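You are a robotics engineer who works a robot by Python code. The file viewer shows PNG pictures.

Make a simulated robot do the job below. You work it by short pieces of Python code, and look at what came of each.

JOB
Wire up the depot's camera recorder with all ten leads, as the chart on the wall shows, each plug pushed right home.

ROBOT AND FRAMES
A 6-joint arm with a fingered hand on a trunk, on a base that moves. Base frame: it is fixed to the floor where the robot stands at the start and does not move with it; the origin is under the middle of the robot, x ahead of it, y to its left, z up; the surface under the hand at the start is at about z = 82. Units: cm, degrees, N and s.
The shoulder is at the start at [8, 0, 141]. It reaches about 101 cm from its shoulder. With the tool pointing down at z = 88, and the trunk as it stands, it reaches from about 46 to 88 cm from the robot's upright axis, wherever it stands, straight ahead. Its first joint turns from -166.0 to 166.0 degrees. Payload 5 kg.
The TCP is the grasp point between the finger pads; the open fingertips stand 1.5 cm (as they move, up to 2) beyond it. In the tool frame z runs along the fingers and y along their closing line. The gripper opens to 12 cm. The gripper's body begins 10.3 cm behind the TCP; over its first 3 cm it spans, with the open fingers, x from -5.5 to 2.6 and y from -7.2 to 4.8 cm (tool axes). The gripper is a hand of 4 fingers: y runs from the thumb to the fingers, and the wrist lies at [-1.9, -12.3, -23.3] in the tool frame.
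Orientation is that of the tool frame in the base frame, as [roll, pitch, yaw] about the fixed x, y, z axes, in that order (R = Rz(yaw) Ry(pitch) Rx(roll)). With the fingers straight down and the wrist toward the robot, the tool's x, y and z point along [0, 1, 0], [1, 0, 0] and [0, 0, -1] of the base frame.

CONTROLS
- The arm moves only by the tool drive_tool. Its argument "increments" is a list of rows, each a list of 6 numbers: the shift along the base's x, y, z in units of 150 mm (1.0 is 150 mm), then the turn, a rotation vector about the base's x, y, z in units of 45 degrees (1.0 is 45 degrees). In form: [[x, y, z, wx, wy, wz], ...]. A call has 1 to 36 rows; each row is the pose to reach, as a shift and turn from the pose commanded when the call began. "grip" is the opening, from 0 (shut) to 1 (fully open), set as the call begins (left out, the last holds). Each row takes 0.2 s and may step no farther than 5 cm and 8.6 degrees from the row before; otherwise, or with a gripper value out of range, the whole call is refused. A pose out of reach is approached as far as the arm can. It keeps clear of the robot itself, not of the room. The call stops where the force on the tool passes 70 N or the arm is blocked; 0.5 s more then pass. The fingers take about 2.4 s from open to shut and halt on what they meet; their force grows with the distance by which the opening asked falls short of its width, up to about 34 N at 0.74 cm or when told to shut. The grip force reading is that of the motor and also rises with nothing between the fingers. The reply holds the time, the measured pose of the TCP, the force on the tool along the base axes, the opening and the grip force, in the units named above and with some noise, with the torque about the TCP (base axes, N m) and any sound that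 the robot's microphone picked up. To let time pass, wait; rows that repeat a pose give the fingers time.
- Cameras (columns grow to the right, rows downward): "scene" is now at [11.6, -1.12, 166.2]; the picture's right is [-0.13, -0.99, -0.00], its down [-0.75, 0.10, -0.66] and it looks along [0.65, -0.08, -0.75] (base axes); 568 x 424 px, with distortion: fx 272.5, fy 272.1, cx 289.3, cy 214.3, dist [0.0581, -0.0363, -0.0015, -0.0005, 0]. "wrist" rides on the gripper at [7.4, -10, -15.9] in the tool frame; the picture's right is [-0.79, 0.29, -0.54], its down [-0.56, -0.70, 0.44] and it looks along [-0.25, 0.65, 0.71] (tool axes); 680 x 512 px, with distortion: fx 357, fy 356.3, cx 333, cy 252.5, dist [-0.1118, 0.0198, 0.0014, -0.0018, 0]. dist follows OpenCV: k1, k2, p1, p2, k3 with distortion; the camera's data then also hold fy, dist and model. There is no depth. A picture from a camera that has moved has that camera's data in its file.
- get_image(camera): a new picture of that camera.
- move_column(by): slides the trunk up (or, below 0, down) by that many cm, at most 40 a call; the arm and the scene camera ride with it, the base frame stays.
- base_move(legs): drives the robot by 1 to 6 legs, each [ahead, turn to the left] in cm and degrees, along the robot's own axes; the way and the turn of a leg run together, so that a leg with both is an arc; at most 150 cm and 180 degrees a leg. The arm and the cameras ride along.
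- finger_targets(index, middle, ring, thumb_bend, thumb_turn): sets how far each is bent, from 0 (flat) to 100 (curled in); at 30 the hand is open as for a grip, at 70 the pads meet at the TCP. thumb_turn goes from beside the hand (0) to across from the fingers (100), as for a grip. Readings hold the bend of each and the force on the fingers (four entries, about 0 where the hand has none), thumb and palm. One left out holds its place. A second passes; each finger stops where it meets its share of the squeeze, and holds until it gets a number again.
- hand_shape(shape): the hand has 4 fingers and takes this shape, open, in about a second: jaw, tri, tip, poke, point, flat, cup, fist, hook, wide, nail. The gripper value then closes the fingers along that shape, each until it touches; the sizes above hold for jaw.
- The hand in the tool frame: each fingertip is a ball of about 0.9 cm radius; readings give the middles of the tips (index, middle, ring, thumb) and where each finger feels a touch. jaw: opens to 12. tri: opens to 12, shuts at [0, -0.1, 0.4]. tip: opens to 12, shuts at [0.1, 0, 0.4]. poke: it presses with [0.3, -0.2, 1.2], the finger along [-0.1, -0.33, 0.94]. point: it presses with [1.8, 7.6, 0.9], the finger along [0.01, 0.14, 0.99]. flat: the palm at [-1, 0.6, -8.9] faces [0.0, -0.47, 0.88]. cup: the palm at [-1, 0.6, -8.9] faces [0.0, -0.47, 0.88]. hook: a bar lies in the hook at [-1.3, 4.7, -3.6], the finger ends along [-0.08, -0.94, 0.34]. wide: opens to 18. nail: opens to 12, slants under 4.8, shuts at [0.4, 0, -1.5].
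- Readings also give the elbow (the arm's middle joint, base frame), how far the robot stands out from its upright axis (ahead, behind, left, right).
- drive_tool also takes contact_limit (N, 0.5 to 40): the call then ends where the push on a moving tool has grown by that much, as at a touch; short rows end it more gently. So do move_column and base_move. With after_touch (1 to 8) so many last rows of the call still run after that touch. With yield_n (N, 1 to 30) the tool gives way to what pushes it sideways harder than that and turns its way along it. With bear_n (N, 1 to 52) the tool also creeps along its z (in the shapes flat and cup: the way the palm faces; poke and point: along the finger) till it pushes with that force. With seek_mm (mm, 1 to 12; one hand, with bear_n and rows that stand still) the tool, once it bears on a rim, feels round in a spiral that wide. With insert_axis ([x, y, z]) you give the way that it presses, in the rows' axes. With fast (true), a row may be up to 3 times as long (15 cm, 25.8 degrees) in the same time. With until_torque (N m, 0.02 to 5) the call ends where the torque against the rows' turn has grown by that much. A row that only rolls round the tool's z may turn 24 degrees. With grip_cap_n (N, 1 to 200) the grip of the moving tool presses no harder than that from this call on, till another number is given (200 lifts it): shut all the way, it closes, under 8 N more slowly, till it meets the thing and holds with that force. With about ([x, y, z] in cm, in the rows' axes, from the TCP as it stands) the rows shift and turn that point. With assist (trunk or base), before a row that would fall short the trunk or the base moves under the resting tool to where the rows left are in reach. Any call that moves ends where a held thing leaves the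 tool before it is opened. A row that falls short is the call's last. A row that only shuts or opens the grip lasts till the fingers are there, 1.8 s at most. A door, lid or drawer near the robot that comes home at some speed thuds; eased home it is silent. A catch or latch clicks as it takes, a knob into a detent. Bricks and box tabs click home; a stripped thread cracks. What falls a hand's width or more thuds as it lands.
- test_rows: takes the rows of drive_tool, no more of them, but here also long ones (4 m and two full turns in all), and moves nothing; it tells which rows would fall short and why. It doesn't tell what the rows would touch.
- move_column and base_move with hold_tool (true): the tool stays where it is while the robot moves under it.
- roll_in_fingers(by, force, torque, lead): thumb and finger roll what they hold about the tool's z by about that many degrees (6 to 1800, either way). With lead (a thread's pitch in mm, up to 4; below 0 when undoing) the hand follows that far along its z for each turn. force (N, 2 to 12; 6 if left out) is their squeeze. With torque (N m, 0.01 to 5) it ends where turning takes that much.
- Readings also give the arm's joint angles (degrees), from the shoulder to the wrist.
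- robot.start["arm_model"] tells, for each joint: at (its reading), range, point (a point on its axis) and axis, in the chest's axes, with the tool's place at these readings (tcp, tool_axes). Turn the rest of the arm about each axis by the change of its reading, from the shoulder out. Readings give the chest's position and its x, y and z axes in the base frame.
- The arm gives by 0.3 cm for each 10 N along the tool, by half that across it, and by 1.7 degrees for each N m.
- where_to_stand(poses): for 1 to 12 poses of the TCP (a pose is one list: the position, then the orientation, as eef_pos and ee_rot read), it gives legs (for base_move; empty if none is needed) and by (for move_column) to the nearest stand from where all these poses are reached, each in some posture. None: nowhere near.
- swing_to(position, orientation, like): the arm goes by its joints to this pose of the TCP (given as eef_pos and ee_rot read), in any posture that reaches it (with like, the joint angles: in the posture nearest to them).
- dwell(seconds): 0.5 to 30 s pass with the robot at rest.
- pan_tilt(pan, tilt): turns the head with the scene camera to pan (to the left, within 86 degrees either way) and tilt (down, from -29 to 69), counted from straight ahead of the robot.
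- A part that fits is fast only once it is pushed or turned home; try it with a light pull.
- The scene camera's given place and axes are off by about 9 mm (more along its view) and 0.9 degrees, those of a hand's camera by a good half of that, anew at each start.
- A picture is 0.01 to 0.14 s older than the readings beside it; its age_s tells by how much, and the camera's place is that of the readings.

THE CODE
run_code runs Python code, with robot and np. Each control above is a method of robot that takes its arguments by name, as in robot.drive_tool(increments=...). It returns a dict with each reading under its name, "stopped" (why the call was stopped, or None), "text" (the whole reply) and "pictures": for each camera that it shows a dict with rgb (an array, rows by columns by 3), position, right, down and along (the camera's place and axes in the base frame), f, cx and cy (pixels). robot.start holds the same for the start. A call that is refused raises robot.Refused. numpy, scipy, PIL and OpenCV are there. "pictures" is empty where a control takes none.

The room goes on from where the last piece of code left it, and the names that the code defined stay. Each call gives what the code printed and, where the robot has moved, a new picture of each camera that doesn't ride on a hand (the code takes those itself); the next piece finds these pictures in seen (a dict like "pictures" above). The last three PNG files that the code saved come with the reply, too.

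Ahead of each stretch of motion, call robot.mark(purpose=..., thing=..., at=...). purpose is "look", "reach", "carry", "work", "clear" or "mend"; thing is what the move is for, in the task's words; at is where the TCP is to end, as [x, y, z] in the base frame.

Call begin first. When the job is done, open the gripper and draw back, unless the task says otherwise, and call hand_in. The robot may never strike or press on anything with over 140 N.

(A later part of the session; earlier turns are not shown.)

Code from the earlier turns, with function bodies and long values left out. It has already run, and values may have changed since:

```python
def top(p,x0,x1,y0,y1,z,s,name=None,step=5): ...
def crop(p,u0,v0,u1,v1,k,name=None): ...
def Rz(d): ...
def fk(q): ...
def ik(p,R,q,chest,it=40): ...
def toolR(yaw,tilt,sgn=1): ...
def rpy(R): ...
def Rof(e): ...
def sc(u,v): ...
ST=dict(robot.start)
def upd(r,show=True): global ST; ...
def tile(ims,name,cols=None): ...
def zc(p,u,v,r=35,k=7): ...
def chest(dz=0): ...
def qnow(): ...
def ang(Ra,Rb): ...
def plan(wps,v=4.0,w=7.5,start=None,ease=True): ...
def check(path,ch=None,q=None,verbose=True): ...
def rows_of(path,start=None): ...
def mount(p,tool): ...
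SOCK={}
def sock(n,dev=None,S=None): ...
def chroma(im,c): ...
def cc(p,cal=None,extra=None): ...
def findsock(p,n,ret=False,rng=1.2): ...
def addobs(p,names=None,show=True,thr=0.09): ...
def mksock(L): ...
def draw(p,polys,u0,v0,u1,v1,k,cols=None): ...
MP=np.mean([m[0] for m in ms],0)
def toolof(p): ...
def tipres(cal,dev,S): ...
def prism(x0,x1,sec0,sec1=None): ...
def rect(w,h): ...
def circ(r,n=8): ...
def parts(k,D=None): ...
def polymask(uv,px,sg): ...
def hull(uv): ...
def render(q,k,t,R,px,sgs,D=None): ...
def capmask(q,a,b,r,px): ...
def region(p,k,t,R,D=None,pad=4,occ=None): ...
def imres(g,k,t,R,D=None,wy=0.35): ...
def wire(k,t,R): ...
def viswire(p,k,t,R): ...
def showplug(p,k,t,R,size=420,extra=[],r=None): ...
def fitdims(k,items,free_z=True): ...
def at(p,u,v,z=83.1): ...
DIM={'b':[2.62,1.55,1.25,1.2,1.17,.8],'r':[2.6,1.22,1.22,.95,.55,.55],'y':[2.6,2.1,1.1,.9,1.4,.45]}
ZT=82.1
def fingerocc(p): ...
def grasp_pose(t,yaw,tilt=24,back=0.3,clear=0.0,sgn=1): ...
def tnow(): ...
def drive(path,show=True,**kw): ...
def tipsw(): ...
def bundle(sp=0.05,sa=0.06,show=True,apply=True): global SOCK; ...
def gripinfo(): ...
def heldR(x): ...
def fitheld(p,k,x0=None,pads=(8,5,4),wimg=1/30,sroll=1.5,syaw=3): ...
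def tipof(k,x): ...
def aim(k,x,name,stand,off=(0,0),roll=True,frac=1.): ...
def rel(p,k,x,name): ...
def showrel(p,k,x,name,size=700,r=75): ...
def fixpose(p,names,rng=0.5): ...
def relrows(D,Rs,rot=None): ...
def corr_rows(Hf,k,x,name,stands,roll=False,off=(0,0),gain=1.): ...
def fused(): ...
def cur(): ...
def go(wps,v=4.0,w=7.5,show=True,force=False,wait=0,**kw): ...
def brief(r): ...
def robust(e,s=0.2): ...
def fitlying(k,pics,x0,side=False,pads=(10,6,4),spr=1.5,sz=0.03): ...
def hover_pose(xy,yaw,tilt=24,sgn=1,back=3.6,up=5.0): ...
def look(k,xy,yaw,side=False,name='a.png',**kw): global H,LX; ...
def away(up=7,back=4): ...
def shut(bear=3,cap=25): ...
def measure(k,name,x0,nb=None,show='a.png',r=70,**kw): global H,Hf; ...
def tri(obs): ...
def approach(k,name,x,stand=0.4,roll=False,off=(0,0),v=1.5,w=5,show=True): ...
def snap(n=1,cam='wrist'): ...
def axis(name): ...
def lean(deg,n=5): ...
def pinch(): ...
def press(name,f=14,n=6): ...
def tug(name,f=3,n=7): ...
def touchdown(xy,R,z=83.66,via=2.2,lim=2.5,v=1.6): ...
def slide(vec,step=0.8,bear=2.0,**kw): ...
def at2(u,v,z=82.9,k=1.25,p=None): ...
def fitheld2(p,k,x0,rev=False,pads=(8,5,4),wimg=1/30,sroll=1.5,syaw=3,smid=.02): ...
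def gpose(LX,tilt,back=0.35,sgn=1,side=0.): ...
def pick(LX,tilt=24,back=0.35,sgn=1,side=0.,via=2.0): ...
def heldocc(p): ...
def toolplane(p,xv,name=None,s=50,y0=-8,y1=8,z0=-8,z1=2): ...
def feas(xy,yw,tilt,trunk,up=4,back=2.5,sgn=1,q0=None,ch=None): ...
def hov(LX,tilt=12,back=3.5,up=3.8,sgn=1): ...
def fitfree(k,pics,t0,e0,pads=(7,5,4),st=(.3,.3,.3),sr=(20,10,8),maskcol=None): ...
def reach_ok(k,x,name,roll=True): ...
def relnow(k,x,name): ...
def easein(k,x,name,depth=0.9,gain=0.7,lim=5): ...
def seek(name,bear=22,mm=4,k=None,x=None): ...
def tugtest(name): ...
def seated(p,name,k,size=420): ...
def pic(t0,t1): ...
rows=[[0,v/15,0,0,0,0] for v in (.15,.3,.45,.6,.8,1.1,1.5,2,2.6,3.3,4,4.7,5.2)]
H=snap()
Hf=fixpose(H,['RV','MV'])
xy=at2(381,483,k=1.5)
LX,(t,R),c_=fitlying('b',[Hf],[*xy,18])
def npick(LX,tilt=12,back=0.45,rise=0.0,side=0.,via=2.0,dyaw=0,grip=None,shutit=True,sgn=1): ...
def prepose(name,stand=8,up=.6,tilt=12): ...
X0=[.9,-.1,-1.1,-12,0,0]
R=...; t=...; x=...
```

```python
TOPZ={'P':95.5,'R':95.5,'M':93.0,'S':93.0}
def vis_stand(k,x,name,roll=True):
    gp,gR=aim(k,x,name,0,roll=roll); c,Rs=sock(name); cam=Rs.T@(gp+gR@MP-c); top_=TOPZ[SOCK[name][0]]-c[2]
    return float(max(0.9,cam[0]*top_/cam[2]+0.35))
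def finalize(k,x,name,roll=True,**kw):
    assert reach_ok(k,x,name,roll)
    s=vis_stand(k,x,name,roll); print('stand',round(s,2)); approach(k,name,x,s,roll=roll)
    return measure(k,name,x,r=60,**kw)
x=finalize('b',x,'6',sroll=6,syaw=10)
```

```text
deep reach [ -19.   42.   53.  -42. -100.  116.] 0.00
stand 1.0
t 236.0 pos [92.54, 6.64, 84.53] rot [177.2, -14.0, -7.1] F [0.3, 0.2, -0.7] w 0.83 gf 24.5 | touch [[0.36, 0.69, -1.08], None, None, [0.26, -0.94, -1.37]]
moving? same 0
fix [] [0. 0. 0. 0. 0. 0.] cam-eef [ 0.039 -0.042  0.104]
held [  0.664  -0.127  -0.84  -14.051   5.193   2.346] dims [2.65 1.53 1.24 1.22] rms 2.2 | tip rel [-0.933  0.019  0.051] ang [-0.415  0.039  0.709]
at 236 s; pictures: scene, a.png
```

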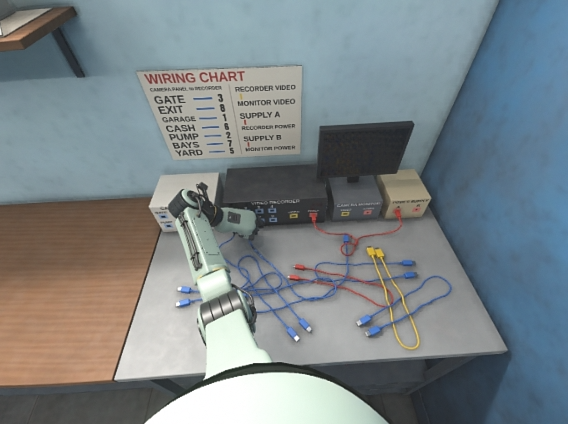

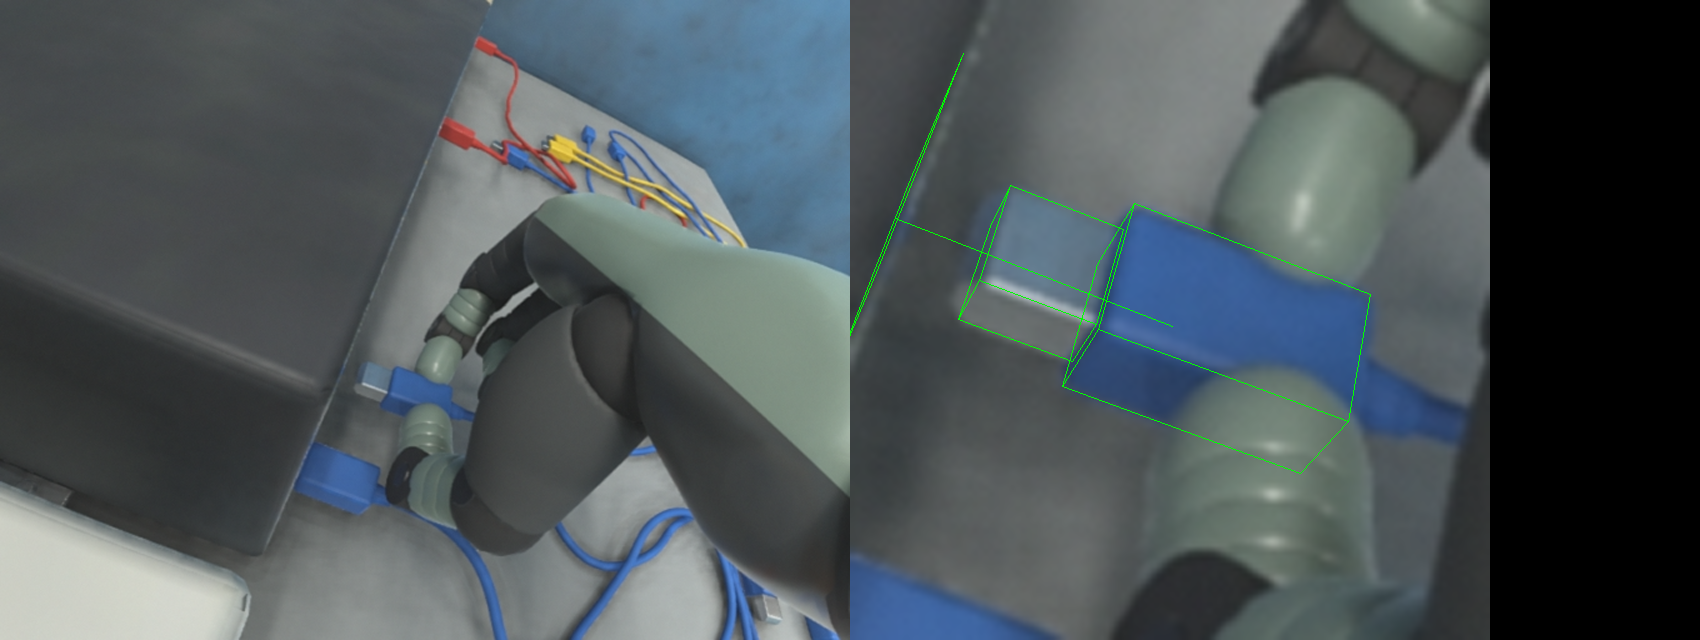

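```python
def insert(k,x,name,force=22):
    d=easein(k,x,name); heard=ST.get('heard')
    if d[0]<0.3: r=seek(name,force,4,k,x)
    else: r=press(name,force,9)
    heard=heard or r.get('heard'); d=relnow(k,x,name); print('after',d,'heard',heard,ST['fingertips'][0],ST['fingertips'][3],ST['ft_torque']); return heard
robot.mark(purpose='work',thing='blue lead 2, plug into recorder 6',at=[94.9,6.5,84.5])
heard=insert('b',x,'6')
H=snap(); crop(H,0,0,680,512,1.3,'a.png')
```

```text
start [-0.932  0.02   0.051]
t 237.9 pos [93.32, 6.59, 84.66] rot [177.3, -14.1, -7.1] F [-1.1, -0.2, 0.3] w 0.8 gf 24.5 | touch [[0.32, 0.75, -1.06], None, None, [0.28, -1.12, -1.31]] | STOP stopped in row 5: the force on the tool changed by as much as was asked; the commanded pos
now [-0.17  -0.     0.082] [0.03, 0.01, 0.04]
t 246.5 pos [95.09, 6.27, 84.98] rot [-179.3, -10.2, -4.3] F [-5.9, 0.7, 0.9] w 0.7 gf 24.9 | mean force [-12.04, 0.07, 1.21] | touch [[0.27, 0.65, -1.05], None, None, [0.08, -0.88, -1.04]] | the tool went since the first touch [1.74, -0.35, 0.36] | STOP stopped in row 4: it sank and bears again, or is held from two sides; the commanded pose i
after [ 1.696 -0.123  0.233] heard None [0.6, 1.27, -1.39] [-0.19, -1.67, -1.74] [-0.02, -0.08, 0.06]
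at 247 s; pictures: scene, a.png
```

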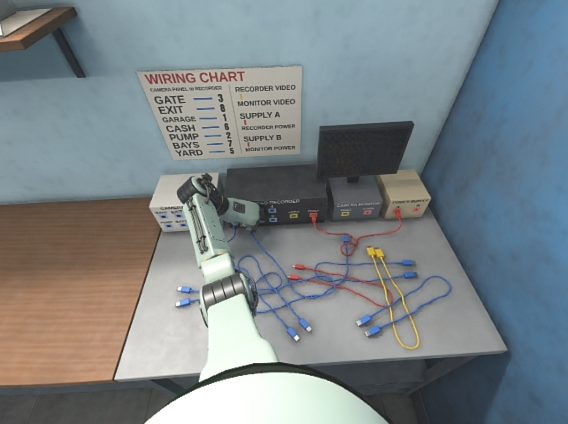

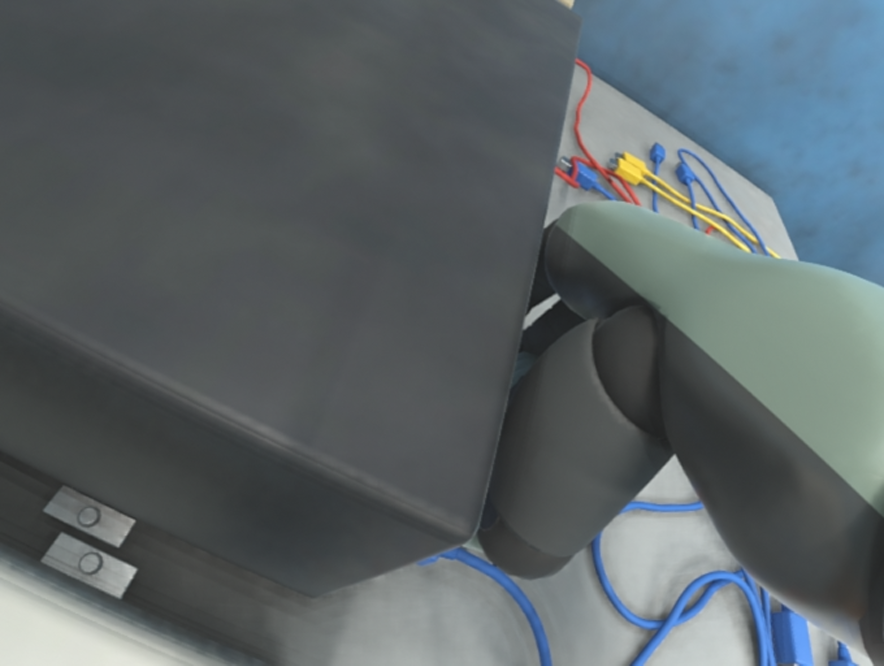

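```python
S=snap(12,'scene'); print(ST['finger forces'],ST['ft_torque'])
t,R=cur(); c,Rs=sock('6'); 
def boxat(name,k,gap):
    c,Rs=sock(name); return viswire(S,k,c-Rs[:,0]*(DIM[k][0]/2+gap),Rs)[:3]
tile([crop(S,220,195,280,245,13),draw(S,boxat('6','b',.15)+boxat('5','b',.15),220,195,280,245,13)],'a.png')
```

```text
[23.0, 0.1, 0.0, 0.0, 24.4, 0.1] [-0.02, -0.08, 0.06]
at 247 s; pictures: a.png
```

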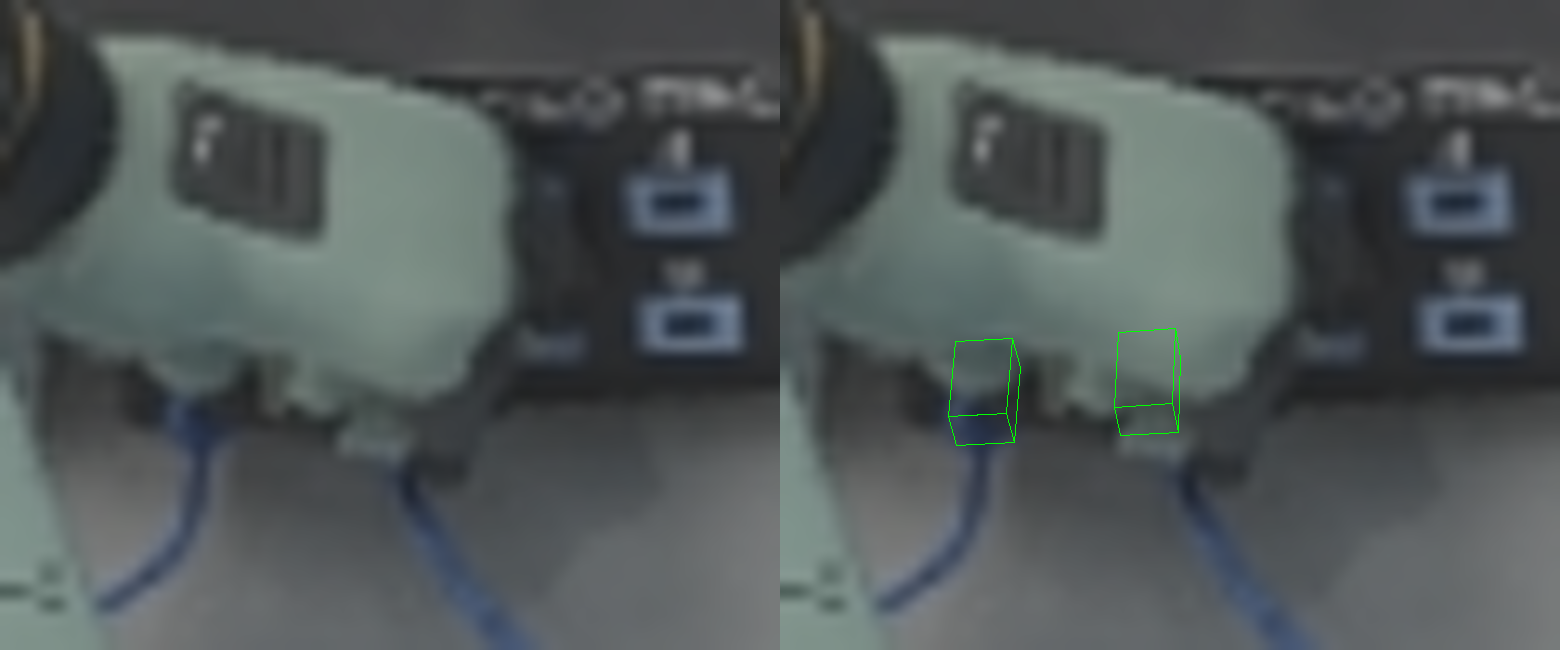

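```python
ok=tugtest('6'); print(ok,relnow('b',x,'6'),ST['fingertips'][0],ST['fingertips'][3])
H=snap(); crop(H,150,150,520,512,3,'a.png')
```

```text
t 248.6 pos [94.42, 6.2, 85.06] rot [-179.2, -10.2, -4.4] F [0.1, 0.5, -1.1] w 0.7 gf 24.7 | mean force [-0.09, 0.65, 0.13] | touch [[0.29, 0.62, -0.98], None, None, [-0.13, -0.92, -1.12]]
tug: moved -0.69 force 0.1
False [ 1.008 -0.226  0.285] [0.6, 1.27, -1.39] [-0.17, -1.65, -1.68]
at 249 s; pictures: scene, a.png
```

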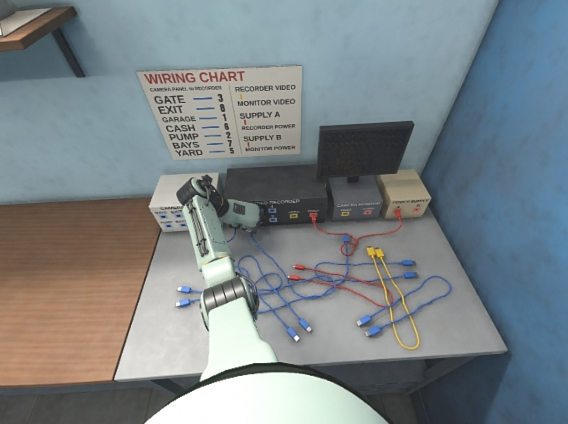

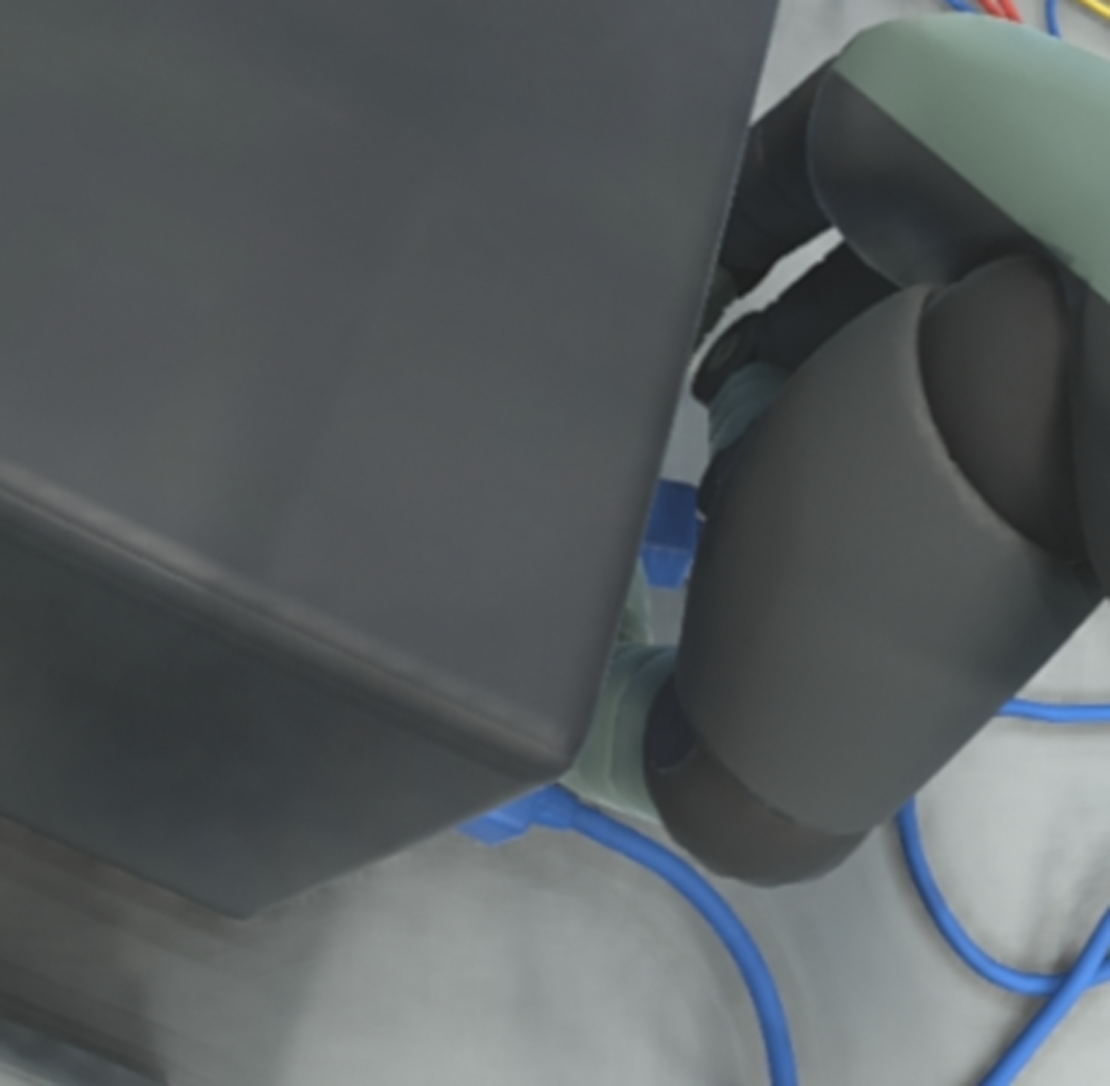

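```python
robot.mark(purpose='mend',thing='blue lead 2, first plug, slid in the pinch',at=[88.5,6.5,85.2])
c,Rs=sock('6'); upd(robot.drive_tool(increments=relrows([[-.6,0,.05],[-1.5,0,.1],[-3,0,.15],[-4.8,0,.15],[-6,0,.15]],Rs)))
x_old=x.copy()
x=measure('b','6',[-.5,-.1,-.9,-14,8,0],sroll=10,syaw=15,pads=(12,8,5,4)); print(ST['fingertips'])
```

```text
t 250.0 pos [88.52, 6.58, 85.12] rot [-179.2, -10.3, -4.4] F [0.7, -0.3, -0.5] w 0.7 gf 25.1 | touch [[0.31, 0.57, -1.01], None, None, [0.04, -0.8, -1.15]]
moving? same 0
fix ['6', '2', '3', '4', '7'] [-0.063 -0.026  0.068  0.005 -0.016 -0.008] cam-eef [ 0.085  0.031 -0.071]
held [ -0.475  -0.116  -1.313 -27.993  12.119   6.142] dims [2.64 1.53 1.24 1.22] rms 3.0 | tip rel [-6.293  0.173  0.169] ang [10.594 15.887 11.784]
[[0.6, 1.27, -1.39], [-1.1, -0.34, -7.04], [-3.37, -0.53, -7.88], [-0.17, -1.65, -1.68]]
at 250 s; pictures: scene, a.png
```

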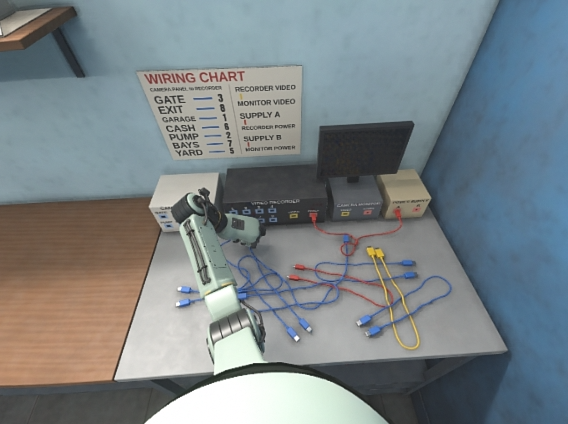

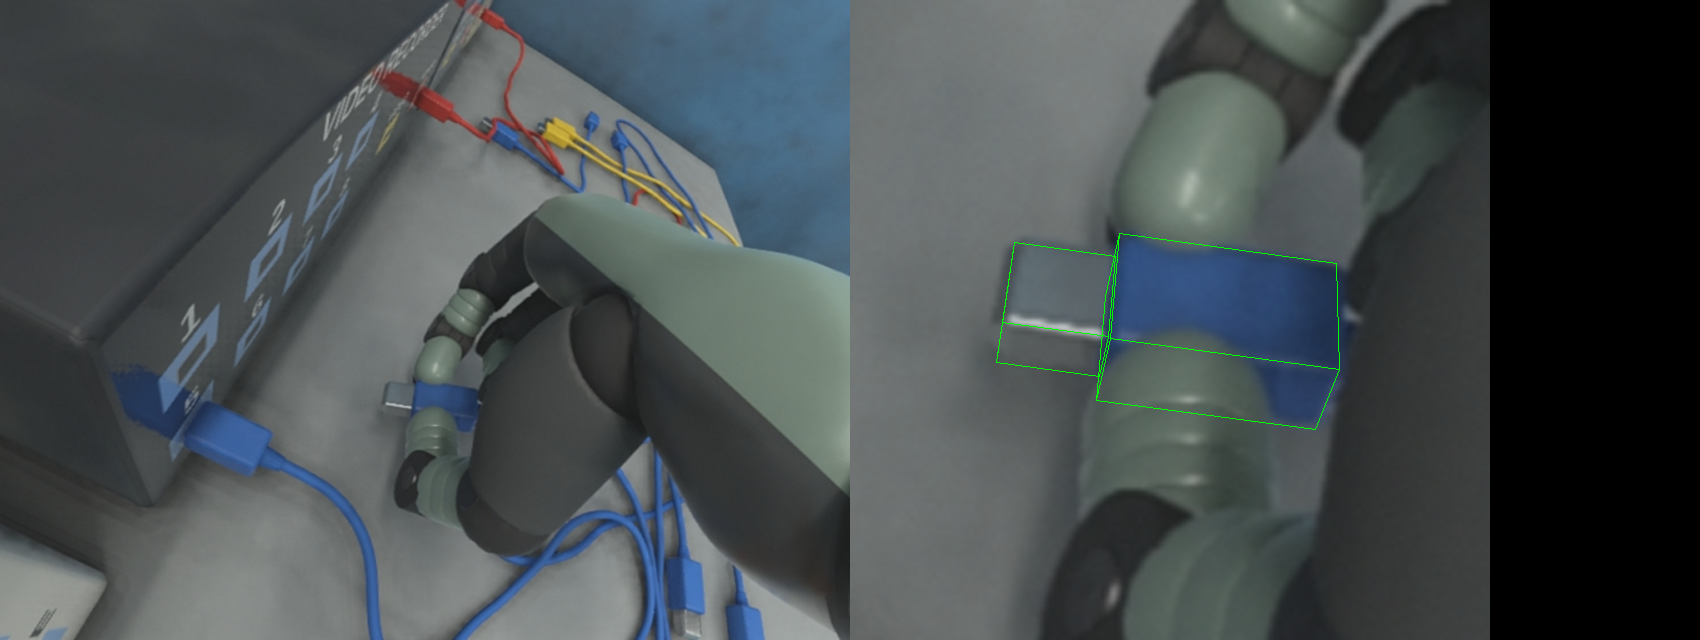

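```python
R=toolR(4,12)
go([([87.6,3.5,84],R)],v=2,show=False)
touchdown([87.4,2.6],R,z=81.5,via=1.3,lim=2.0)
t,R=cur()
go([(t+[-.4,0,.9],R),(t+[-3.2,-.8,3.2],toolR(14,12))],wait=2,grip=0.22,v=1.8)
H=snap(); crop(H,0,0,680,512,1.5,'a.png')
```

```text
t 253.2 pos [87.5, 2.45, 81.74] rot [179.9, -12.5, 4.0] F [-0.1, 0.2, 0.1] w 0.7 gf 25.4 | touch [[0.3, 0.57, -0.95], None, None, [0.09, -0.99, -1.06]] | STOP stopped in row 6: the force on the tool changed by as much as was asked; the commanded pos
off [ 0.106 -0.105  0.287]
check: n 6 err 0.00 elbow zmin 96.9 jump 6 qmin [ -16.   16.   83.  -39. -101.   83.] qmax [-15.  22.  98. -38. -99.  97.] end [ -15.   16.   98.  -38. -100.   83.]
t 255.6 pos [84.31, 1.87, 85.13] rot [179.8, -12.1, 14.0] F [0.1, 0.9, 0.1] w 2.71 gf 0.1
at 256 s; pictures: scene, a.png
```

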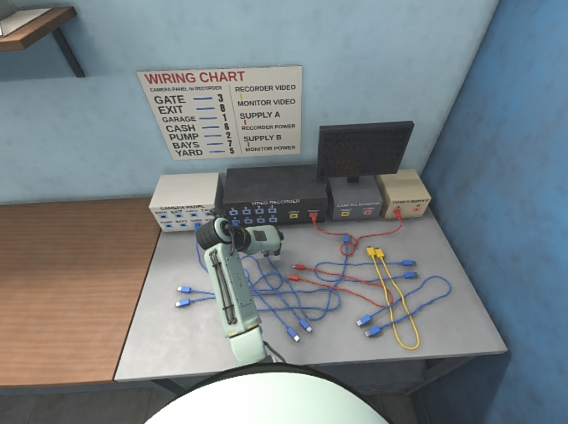

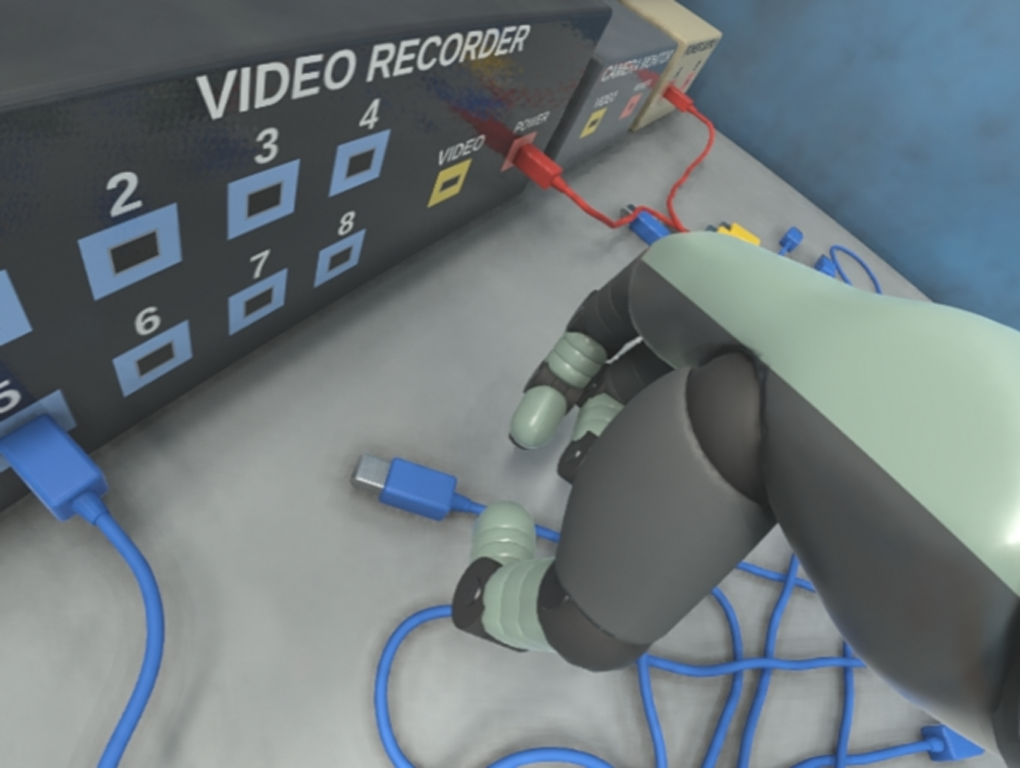

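```python
addobs(H,show=False); Hf=fixpose(H,['6','2','3','4','7','8','RV']); xy=at2(418,490,k=1.5); LX,(t,R),c_=fitlying('b',[Hf],[*xy,22]); print(LX,c_)
def npick(LX,tilt=12,back=0.85,rise=0.1,side=0.,via=2.0,dyaw=0,grip=None,shutit=True,sgn=1,cap=200):
    L=np.array(LX[:3],float); gp,gR=gpose(L,tilt,back,sgn,side); G=gp+gR@[0.37,0.04,-1.53]; gR=toolR(L[2]+dyaw,tilt,sgn); gp=G-gR@[0.37,0.04,-1.53]+[0,0,-.2+rise]
    st=cur(); d=Rz(L[2])[:,0]
    path=plan([(gp+[0,0,via]-.15*via*d,gR),(gp+[0,0,.55],gR)],v=1.6,w=6,start=st,ease=False); assert check(path,verbose=False)[0]<.3
    path+=[(gp+[0,0,z],gR) for z in ((.3,.1,0,0) if rise>.05 else (.35,.2,.08,-.04,-.16,-.28,-.4))]
    kw={} if grip is None else {'grip':grip}
    r=upd(robot.drive_tool(increments=[[float(v) for v in row] for row in rows_of(path,st)],contact_limit=2.5,**kw)); off=cur()[0]-gp; print('off',off)
    if off[2]>.3 or np.linalg.norm(off[:2])>.45: print('NOT shutting'); return False
    if shutit:
        kw=dict(bear_n=2.5,insert_axis=[0,0,-1]) if rise<=.05 else {}
        upd(robot.drive_tool(increments=[[0]*6]*4,grip=0,grip_cap_n=cap,**kw)); print(ST['fingertips'][0],ST['fingertips'][3])
        tt,Rt=cur(); print('plug centre expected in tool',Rt.T@(np.r_[L[:2],ZT+.62]-tt))
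    return True
X0=[1.25,-.1,-1.1,-12,0,0]
if npick(LX,rise=.12):
    robot.mark(purpose='carry',thing='blue lead 2, first plug to recorder 6',at=[94,6.5,84.2])
    t,R=cur(); pre,Rb=prepose('6',8.5)
    go([(t+[0,0,1.6],R),(pre,Rb)],v=2)
    x=measure('b','6',X0,sroll=6,syaw=10); print(ST['fingertips'])
```

```text
fix ['6', '2', '3', '4', '7', '8', 'RV'] [-0.038 -0.06  -0.001 -0.001 -0.011 -0.014] cam-eef [ 0.033 -0.084  0.018]
[86.922  2.71  22.865  0.002 -0.442 -2.617] 2.0672183594985514
t 258.2 pos [85.95, 2.42, 81.45] rot [-179.7, -11.9, 22.9] F [-0.2, 0.1, 0.6] w 2.71 gf 0.0
off [-0.116  0.037 -0.036]
t 260.3 pos [85.93, 2.33, 81.45] rot [-179.8, -11.9, 22.9] F [-0.4, -0.5, 0.4] w 0.83 gf 34.2 | mean force [-0.07, -0.11, 0.51] | touch [[0.06, 0.7, -0.9], None, None, [0.05, -0.93, -1.12]]
[0.59, 1.27, -1.39] [0.16, -1.62, -1.76]
plug centre expected in tool [ 1.242  0.078 -0.998]
check: n 6 err 0.01 elbow zmin 96.6 jump 7 qmin [ -21.   15.   78.  -40. -108.   78.] qmax [-14.  29.  95. -34. -92. 105.] end [ -21.   29.   78.  -40. -108.  105.]
t 262.0 pos [88.02, 7.07, 84.48] rot [179.8, -12.1, -3.0] F [-0.2, 0.2, -0.2] w 0.83 gf 34.3 | touch [[0.04, 0.7, -0.88], None, None, [0.14, -0.95, -1.12]]
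moving? same 1
fix ['6', '2', '3', '7', '8', 'RV'] [-0.094 -0.047  0.002 -0.006 -0.007 -0.009] cam-eef [ 0.105 -0.109  0.05 ]
held [  1.145  -0.127  -0.823 -13.351   6.236   2.435] dims [2.65 1.53 1.24 1.22] rms 2.4 | tip rel [-5.05   0.354  0.001] ang [2.468 1.132 6.526]
[[0.59, 1.27, -1.39], [-1.15, -0.33, -6.9], [-3.27, -0.47, -7.63], [0.16, -1.62, -1.76]]
at 262 s; pictures: scene, a.png
```

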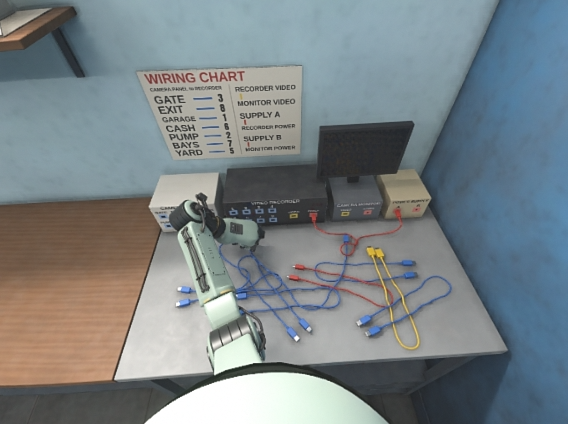

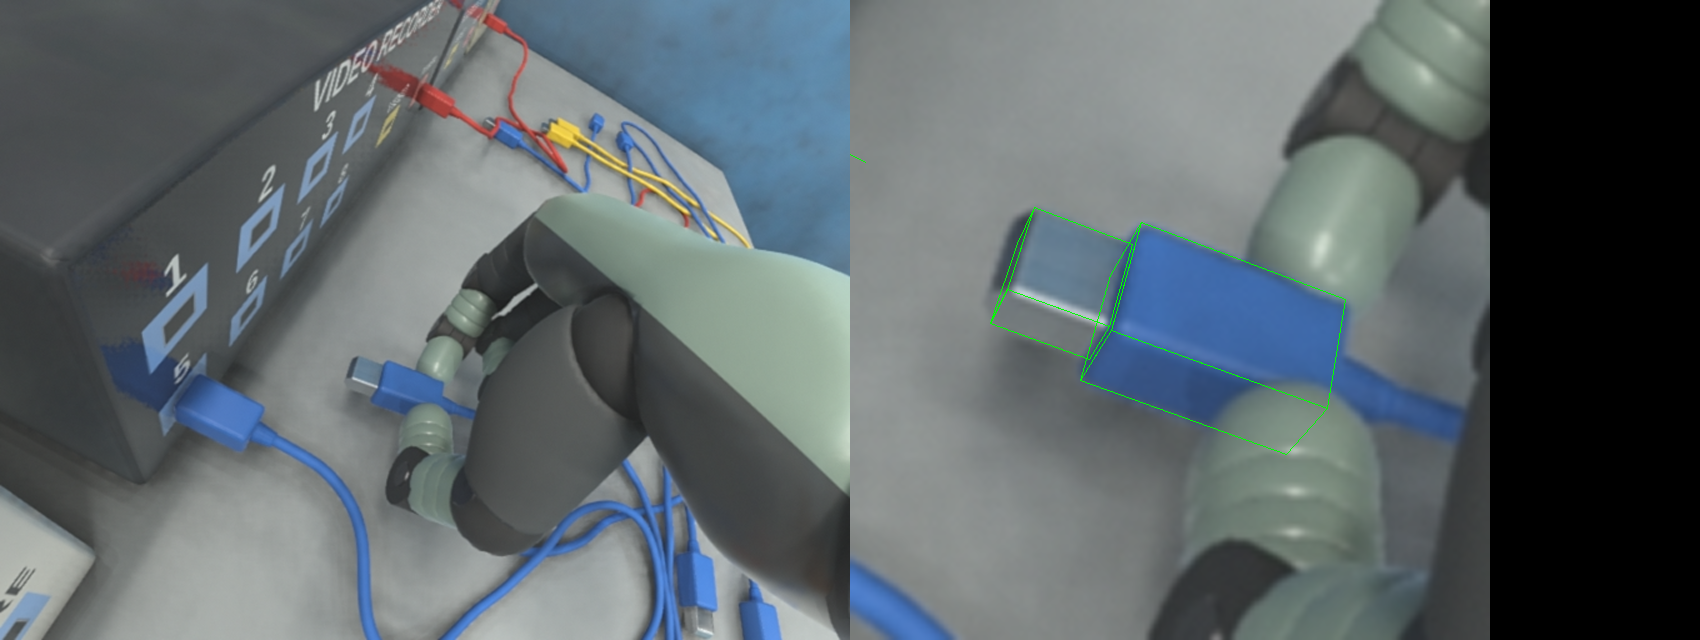

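```python
DRES=np.zeros(3)
def aim(k,x,name,stand,off=(0,0),roll=True,frac=1.):
    c,Rs=sock(name); Rp=heldR(x if roll else np.r_[x[:5],0]); Rt=Rs@Rof(DRES)@Rp.T
    return c+Rs@np.array([-stand,off[0],off[1]])-Rt@tipof(k,x),Rt
DRES[:]=[3.5,0,3]
x=finalize('b',x,'6',sroll=6,syaw=10)
```

```text
deep reach [ -18.   40.   58.  -38. -100.  112.] 0.00
stand 0.9
t 263.5 pos [92.19, 6.64, 84.39] rot [-179.0, -13.1, -6.8] F [-0.5, -0.7, -0.1] w 0.83 gf 33.6 | touch [[0.13, 0.67, -0.93], None, None, [0.0, -0.88, -0.96]]
fix [] [0. 0. 0. 0. 0. 0.] cam-eef [-0.065 -0.102  0.026]
held [  1.205  -0.106  -0.887 -11.818   2.266   2.659] dims [2.65 1.53 1.23 1.23] rms 2.3 | tip rel [-0.806 -0.223  0.105] ang [ 3.703 -1.397 -1.067]
at 263 s; pictures: scene, a.png
```

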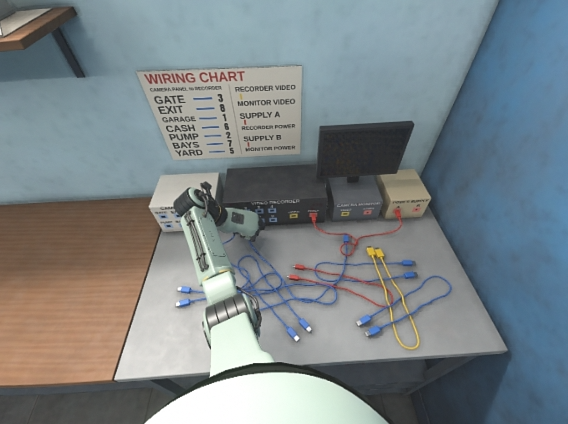

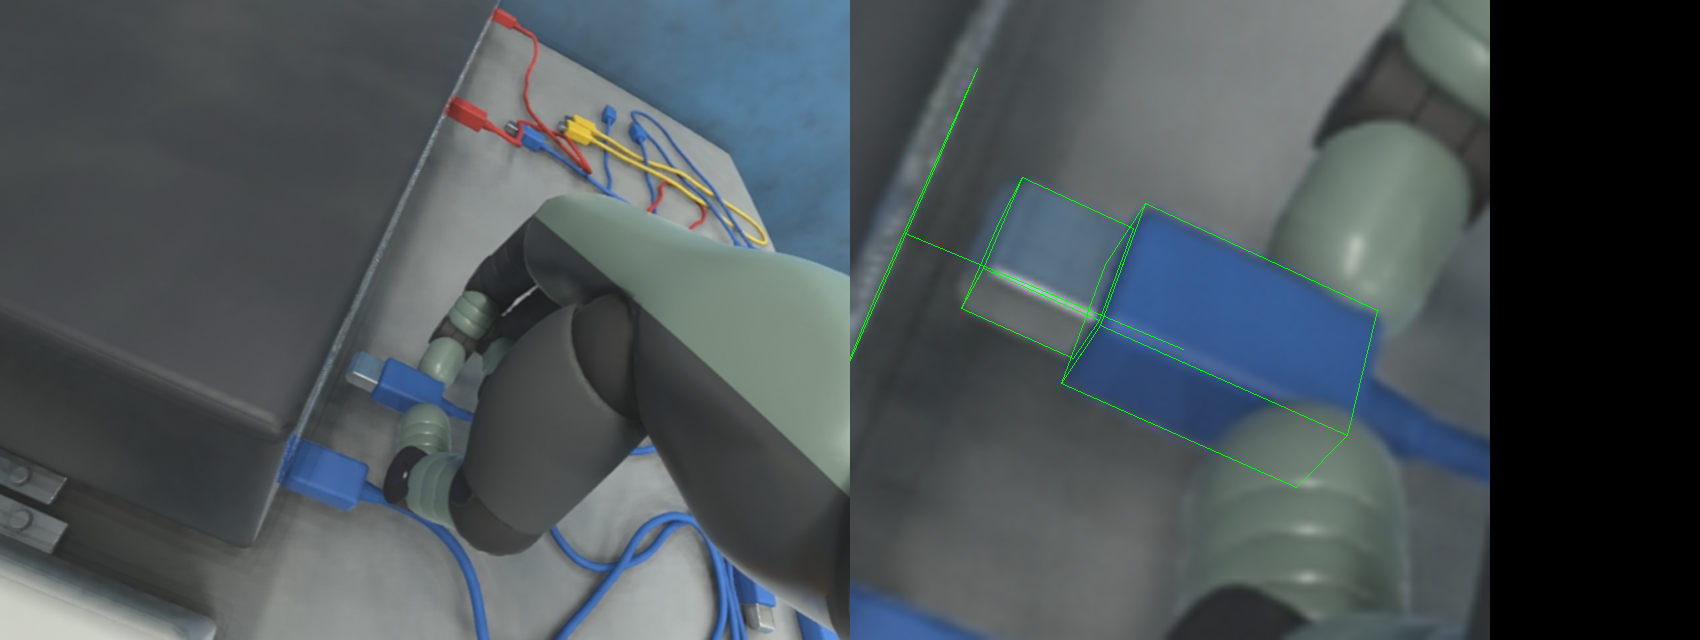

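```python
def easein(k,x,name,depth=0.95,lim=5,off=(0,0)):
    st=toolof(Hf); d=rel(Hf,k,x,name)[0]
    ss=[s for s in (-2.6,-1.8,-1.1) if s>d[0]+.3]+[min(-.55,max(d[0],-.55)),-.4]+list(np.arange(-.25,depth+.01,.15))
    path=[aim(k,x,name,-s,off) for s in ss]
    if ang(st[1],path[0][1])>4: path=plan([path[0]],v=1,w=4,start=st,ease=False)[:-1]+path
    r=upd(robot.drive_tool(increments=[[float(v) for v in row] for row in rows_of(path,st)],contact_limit=lim)); d=relnow(k,x,name); print('now',d,ST['ft_torque']); return d
robot.mark(purpose='work',thing='blue lead 2, plug into recorder 6',at=[94.4,6.5,84.4])
d=easein('b',x,'6',off=(0,-.04))
H=snap(); crop(H,220,230,460,470,4,'a.png')
```

```text
t 266.0 pos [93.2, 6.61, 84.29] rot [-179.1, -11.7, -3.1] F [-0.9, -0.3, -0.2] w 0.82 gf 33.6 | touch [[0.08, 0.72, -0.81], None, None, [0.03, -0.89, -0.95]] | STOP stopped in row 10: the force on the tool changed by as much as was asked; the commanded po
now [ 0.268 -0.043 -0.064] [-0.02, -0.01, 0.0]
moving? same 2
at 266 s; pictures: scene, a.png
```

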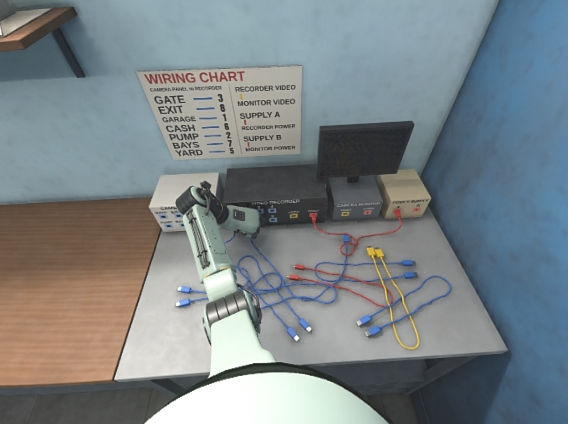

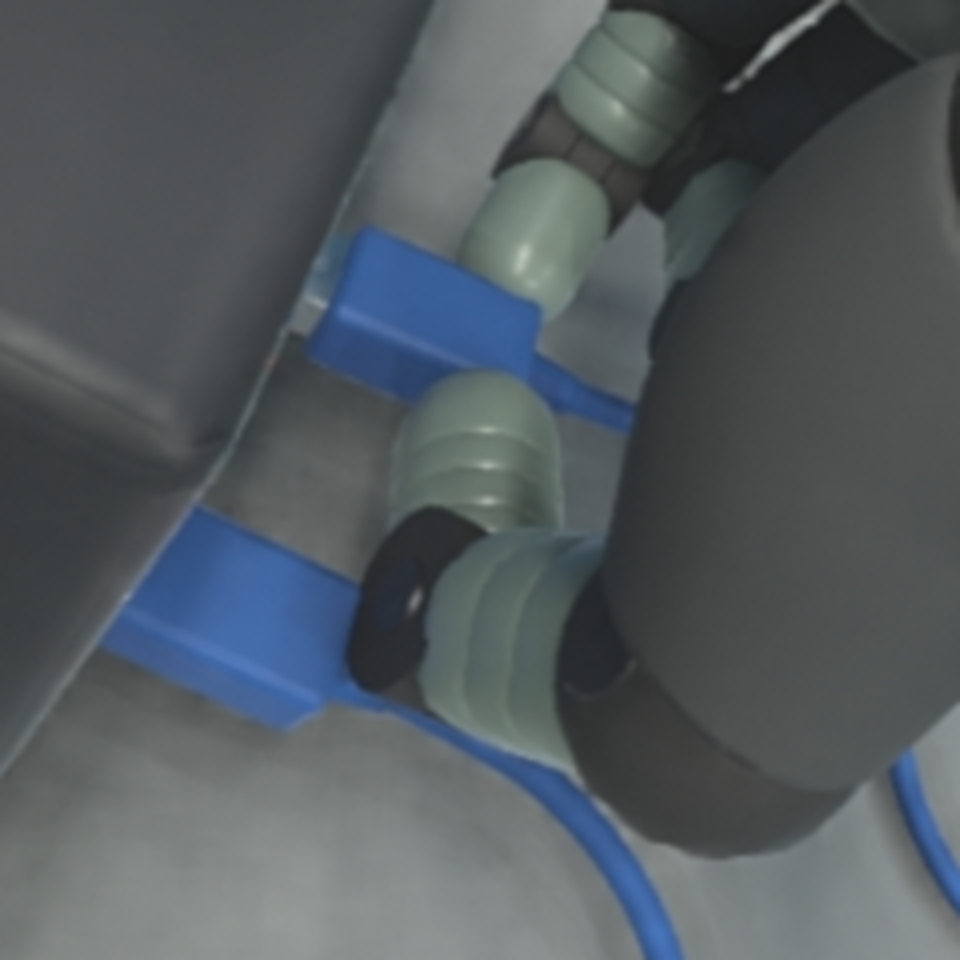

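```python
r=press('6',22,10); print(relnow('b',x,'6'),ST['fingertips'][0],ST['fingertips'][3],ST['ft_torque'])
```

```text
t 268.2 pos [94.03, 6.19, 84.3] rot [-179.1, -11.7, -3.3] F [-16.3, -2.3, -0.5] w 0.73 gf 33.6 | mean force [-14.03, -2.68, 0.03] | touch [[0.43, 0.79, -1.19], None, None, [-0.29, -0.87, -1.49]]
[ 1.231 -0.211 -0.163] [0.49, 1.32, -1.44] [-0.3, -1.47, -1.77] [0.07, -0.22, -0.02]
at 268 s; pictures: scene
```

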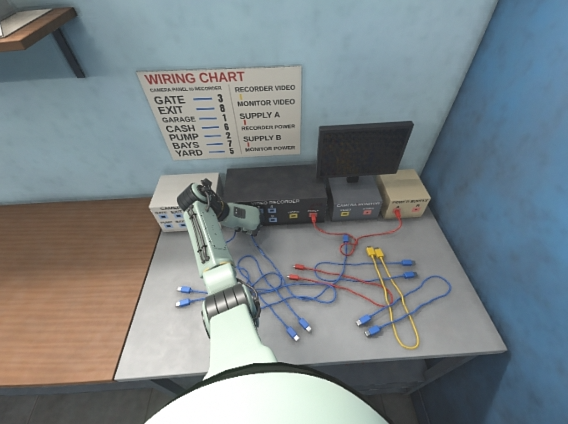

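```python
r=press('6',24,7); print(relnow('b',x,'6'),ST['fingertips'][0],ST['fingertips'][3],ST['ft_torque'])
H=snap(); crop(H,220,230,460,470,4,'a.png')
```

```text
t 269.8 pos [94.21, 6.3, 84.27] rot [-179.1, -11.7, -3.4] F [-23.3, -2.3, 0.7] w 0.65 gf 34.4 | mean force [-22.41, -3.09, 0.95] | touch [[0.42, 0.77, -1.15], None, None, [-0.3, -1.1, -1.51]]
[ 1.223 -0.241 -0.078] [0.49, 1.32, -1.44] [-0.3, -1.47, -1.77] [0.13, -0.34, 0.0]
at 270 s; pictures: scene, a.png
```

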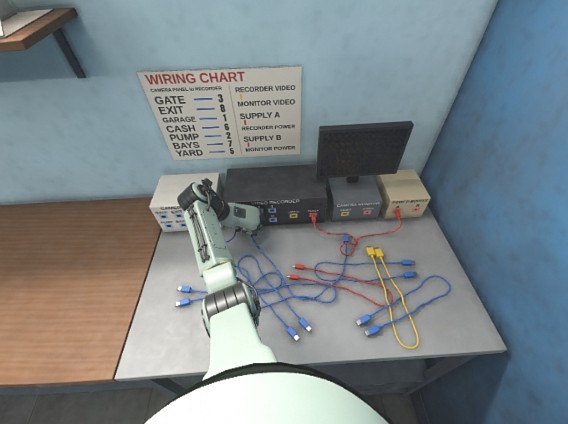

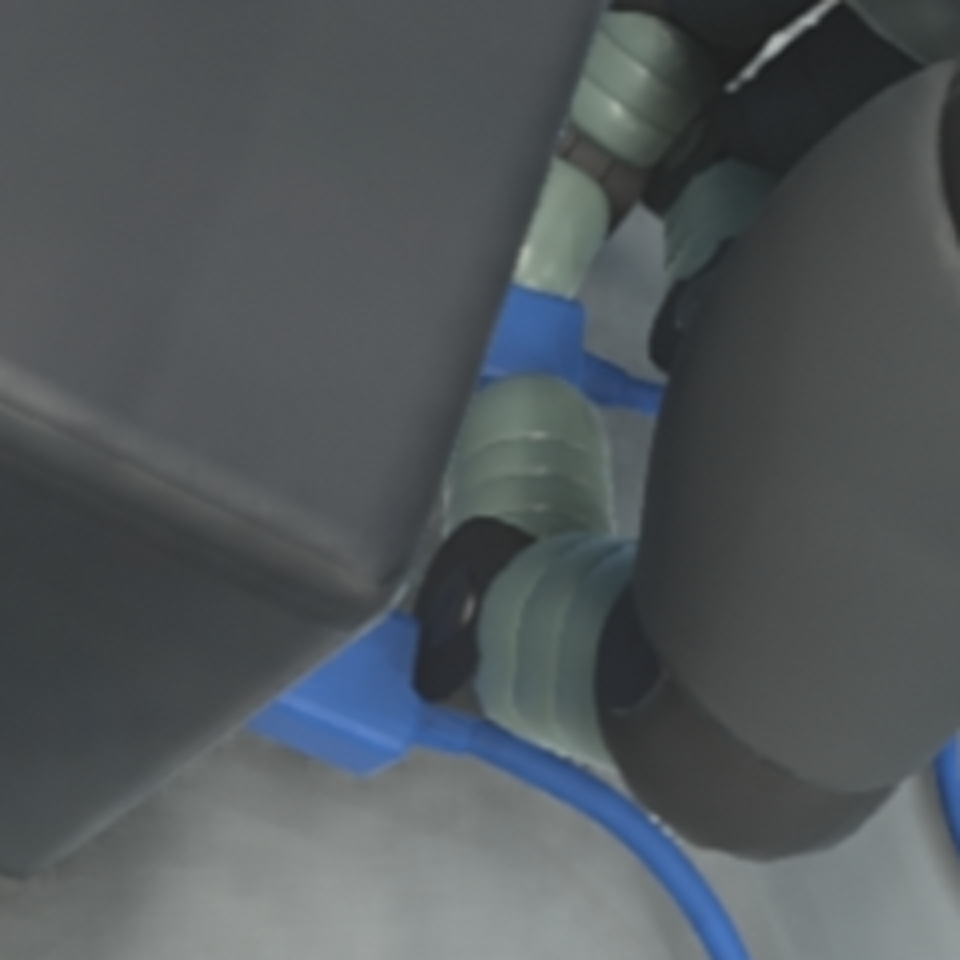

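```python
robot.mark(purpose='work',thing='blue lead 2, push the plug home in recorder 6 from behind',at=[93.2,6.6,84.2])
def behind(name,dist,dz=0.25,yaw=7,roll=5,tilt=12):
    c,Rs=sock(name); R=Rs@Rof([roll,0,yaw])@toolR(0,tilt); return c+Rs@[-dist,0,dz]-R@[0.42,-0.05,-1.55],R
c,Rs=sock('6')
upd(robot.drive_tool(increments=relrows([[-.5,.05,0],[-.85,.1,0]],Rs)))
bp,bR=behind('6',5.0)
t,R=cur()
go([(t+Rs@[-1.0,0,.35],R),(bp,bR)],v=1.0,w=4,wait=2,grip=0.17,contact_limit=6)
H=snap(); Hf=fixpose(H,[]); im=seated(Hf,'6','b',700); tile([crop(H,220,230,460,470,3),im],'a.png')
```

```text
t 270.5 pos [94.12, 6.39, 84.29] rot [-178.9, -11.8, -3.3] F [-6.7, -4.5, -0.7] w 0.66 gf 33.9 | touch [[0.57, 0.76, -1.18], None, None, [-0.35, -0.83, -1.53]]
check: n 7 err 0.00 elbow zmin 101.6 jump 5 qmin [ -18.   30.   62.  -38. -103.   99.] qmax [ -17.   37.   76.  -35. -101.  108.] end [ -17.   30.   76.  -35. -101.   99.]
t 273.0 pos [93.51, 5.97, 84.34] rot [-178.7, -11.9, -2.8] F [-9.7, -4.4, 3.2] w 2.29 gf 0.2 | touch [None, None, None, [0.54, -4.43, -1.52]] | STOP stopped in row 2: the force on the tool changed by as much as was asked; the commanded pos
moving? same 2
fix [] [0. 0. 0. 0. 0. 0.] cam-eef [-0.069 -0.078  0.059]
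6 gap 0.48 [-0.004  0.001  1.836 -7.832 -5.478]
at 273 s; pictures: scene, a.png
```

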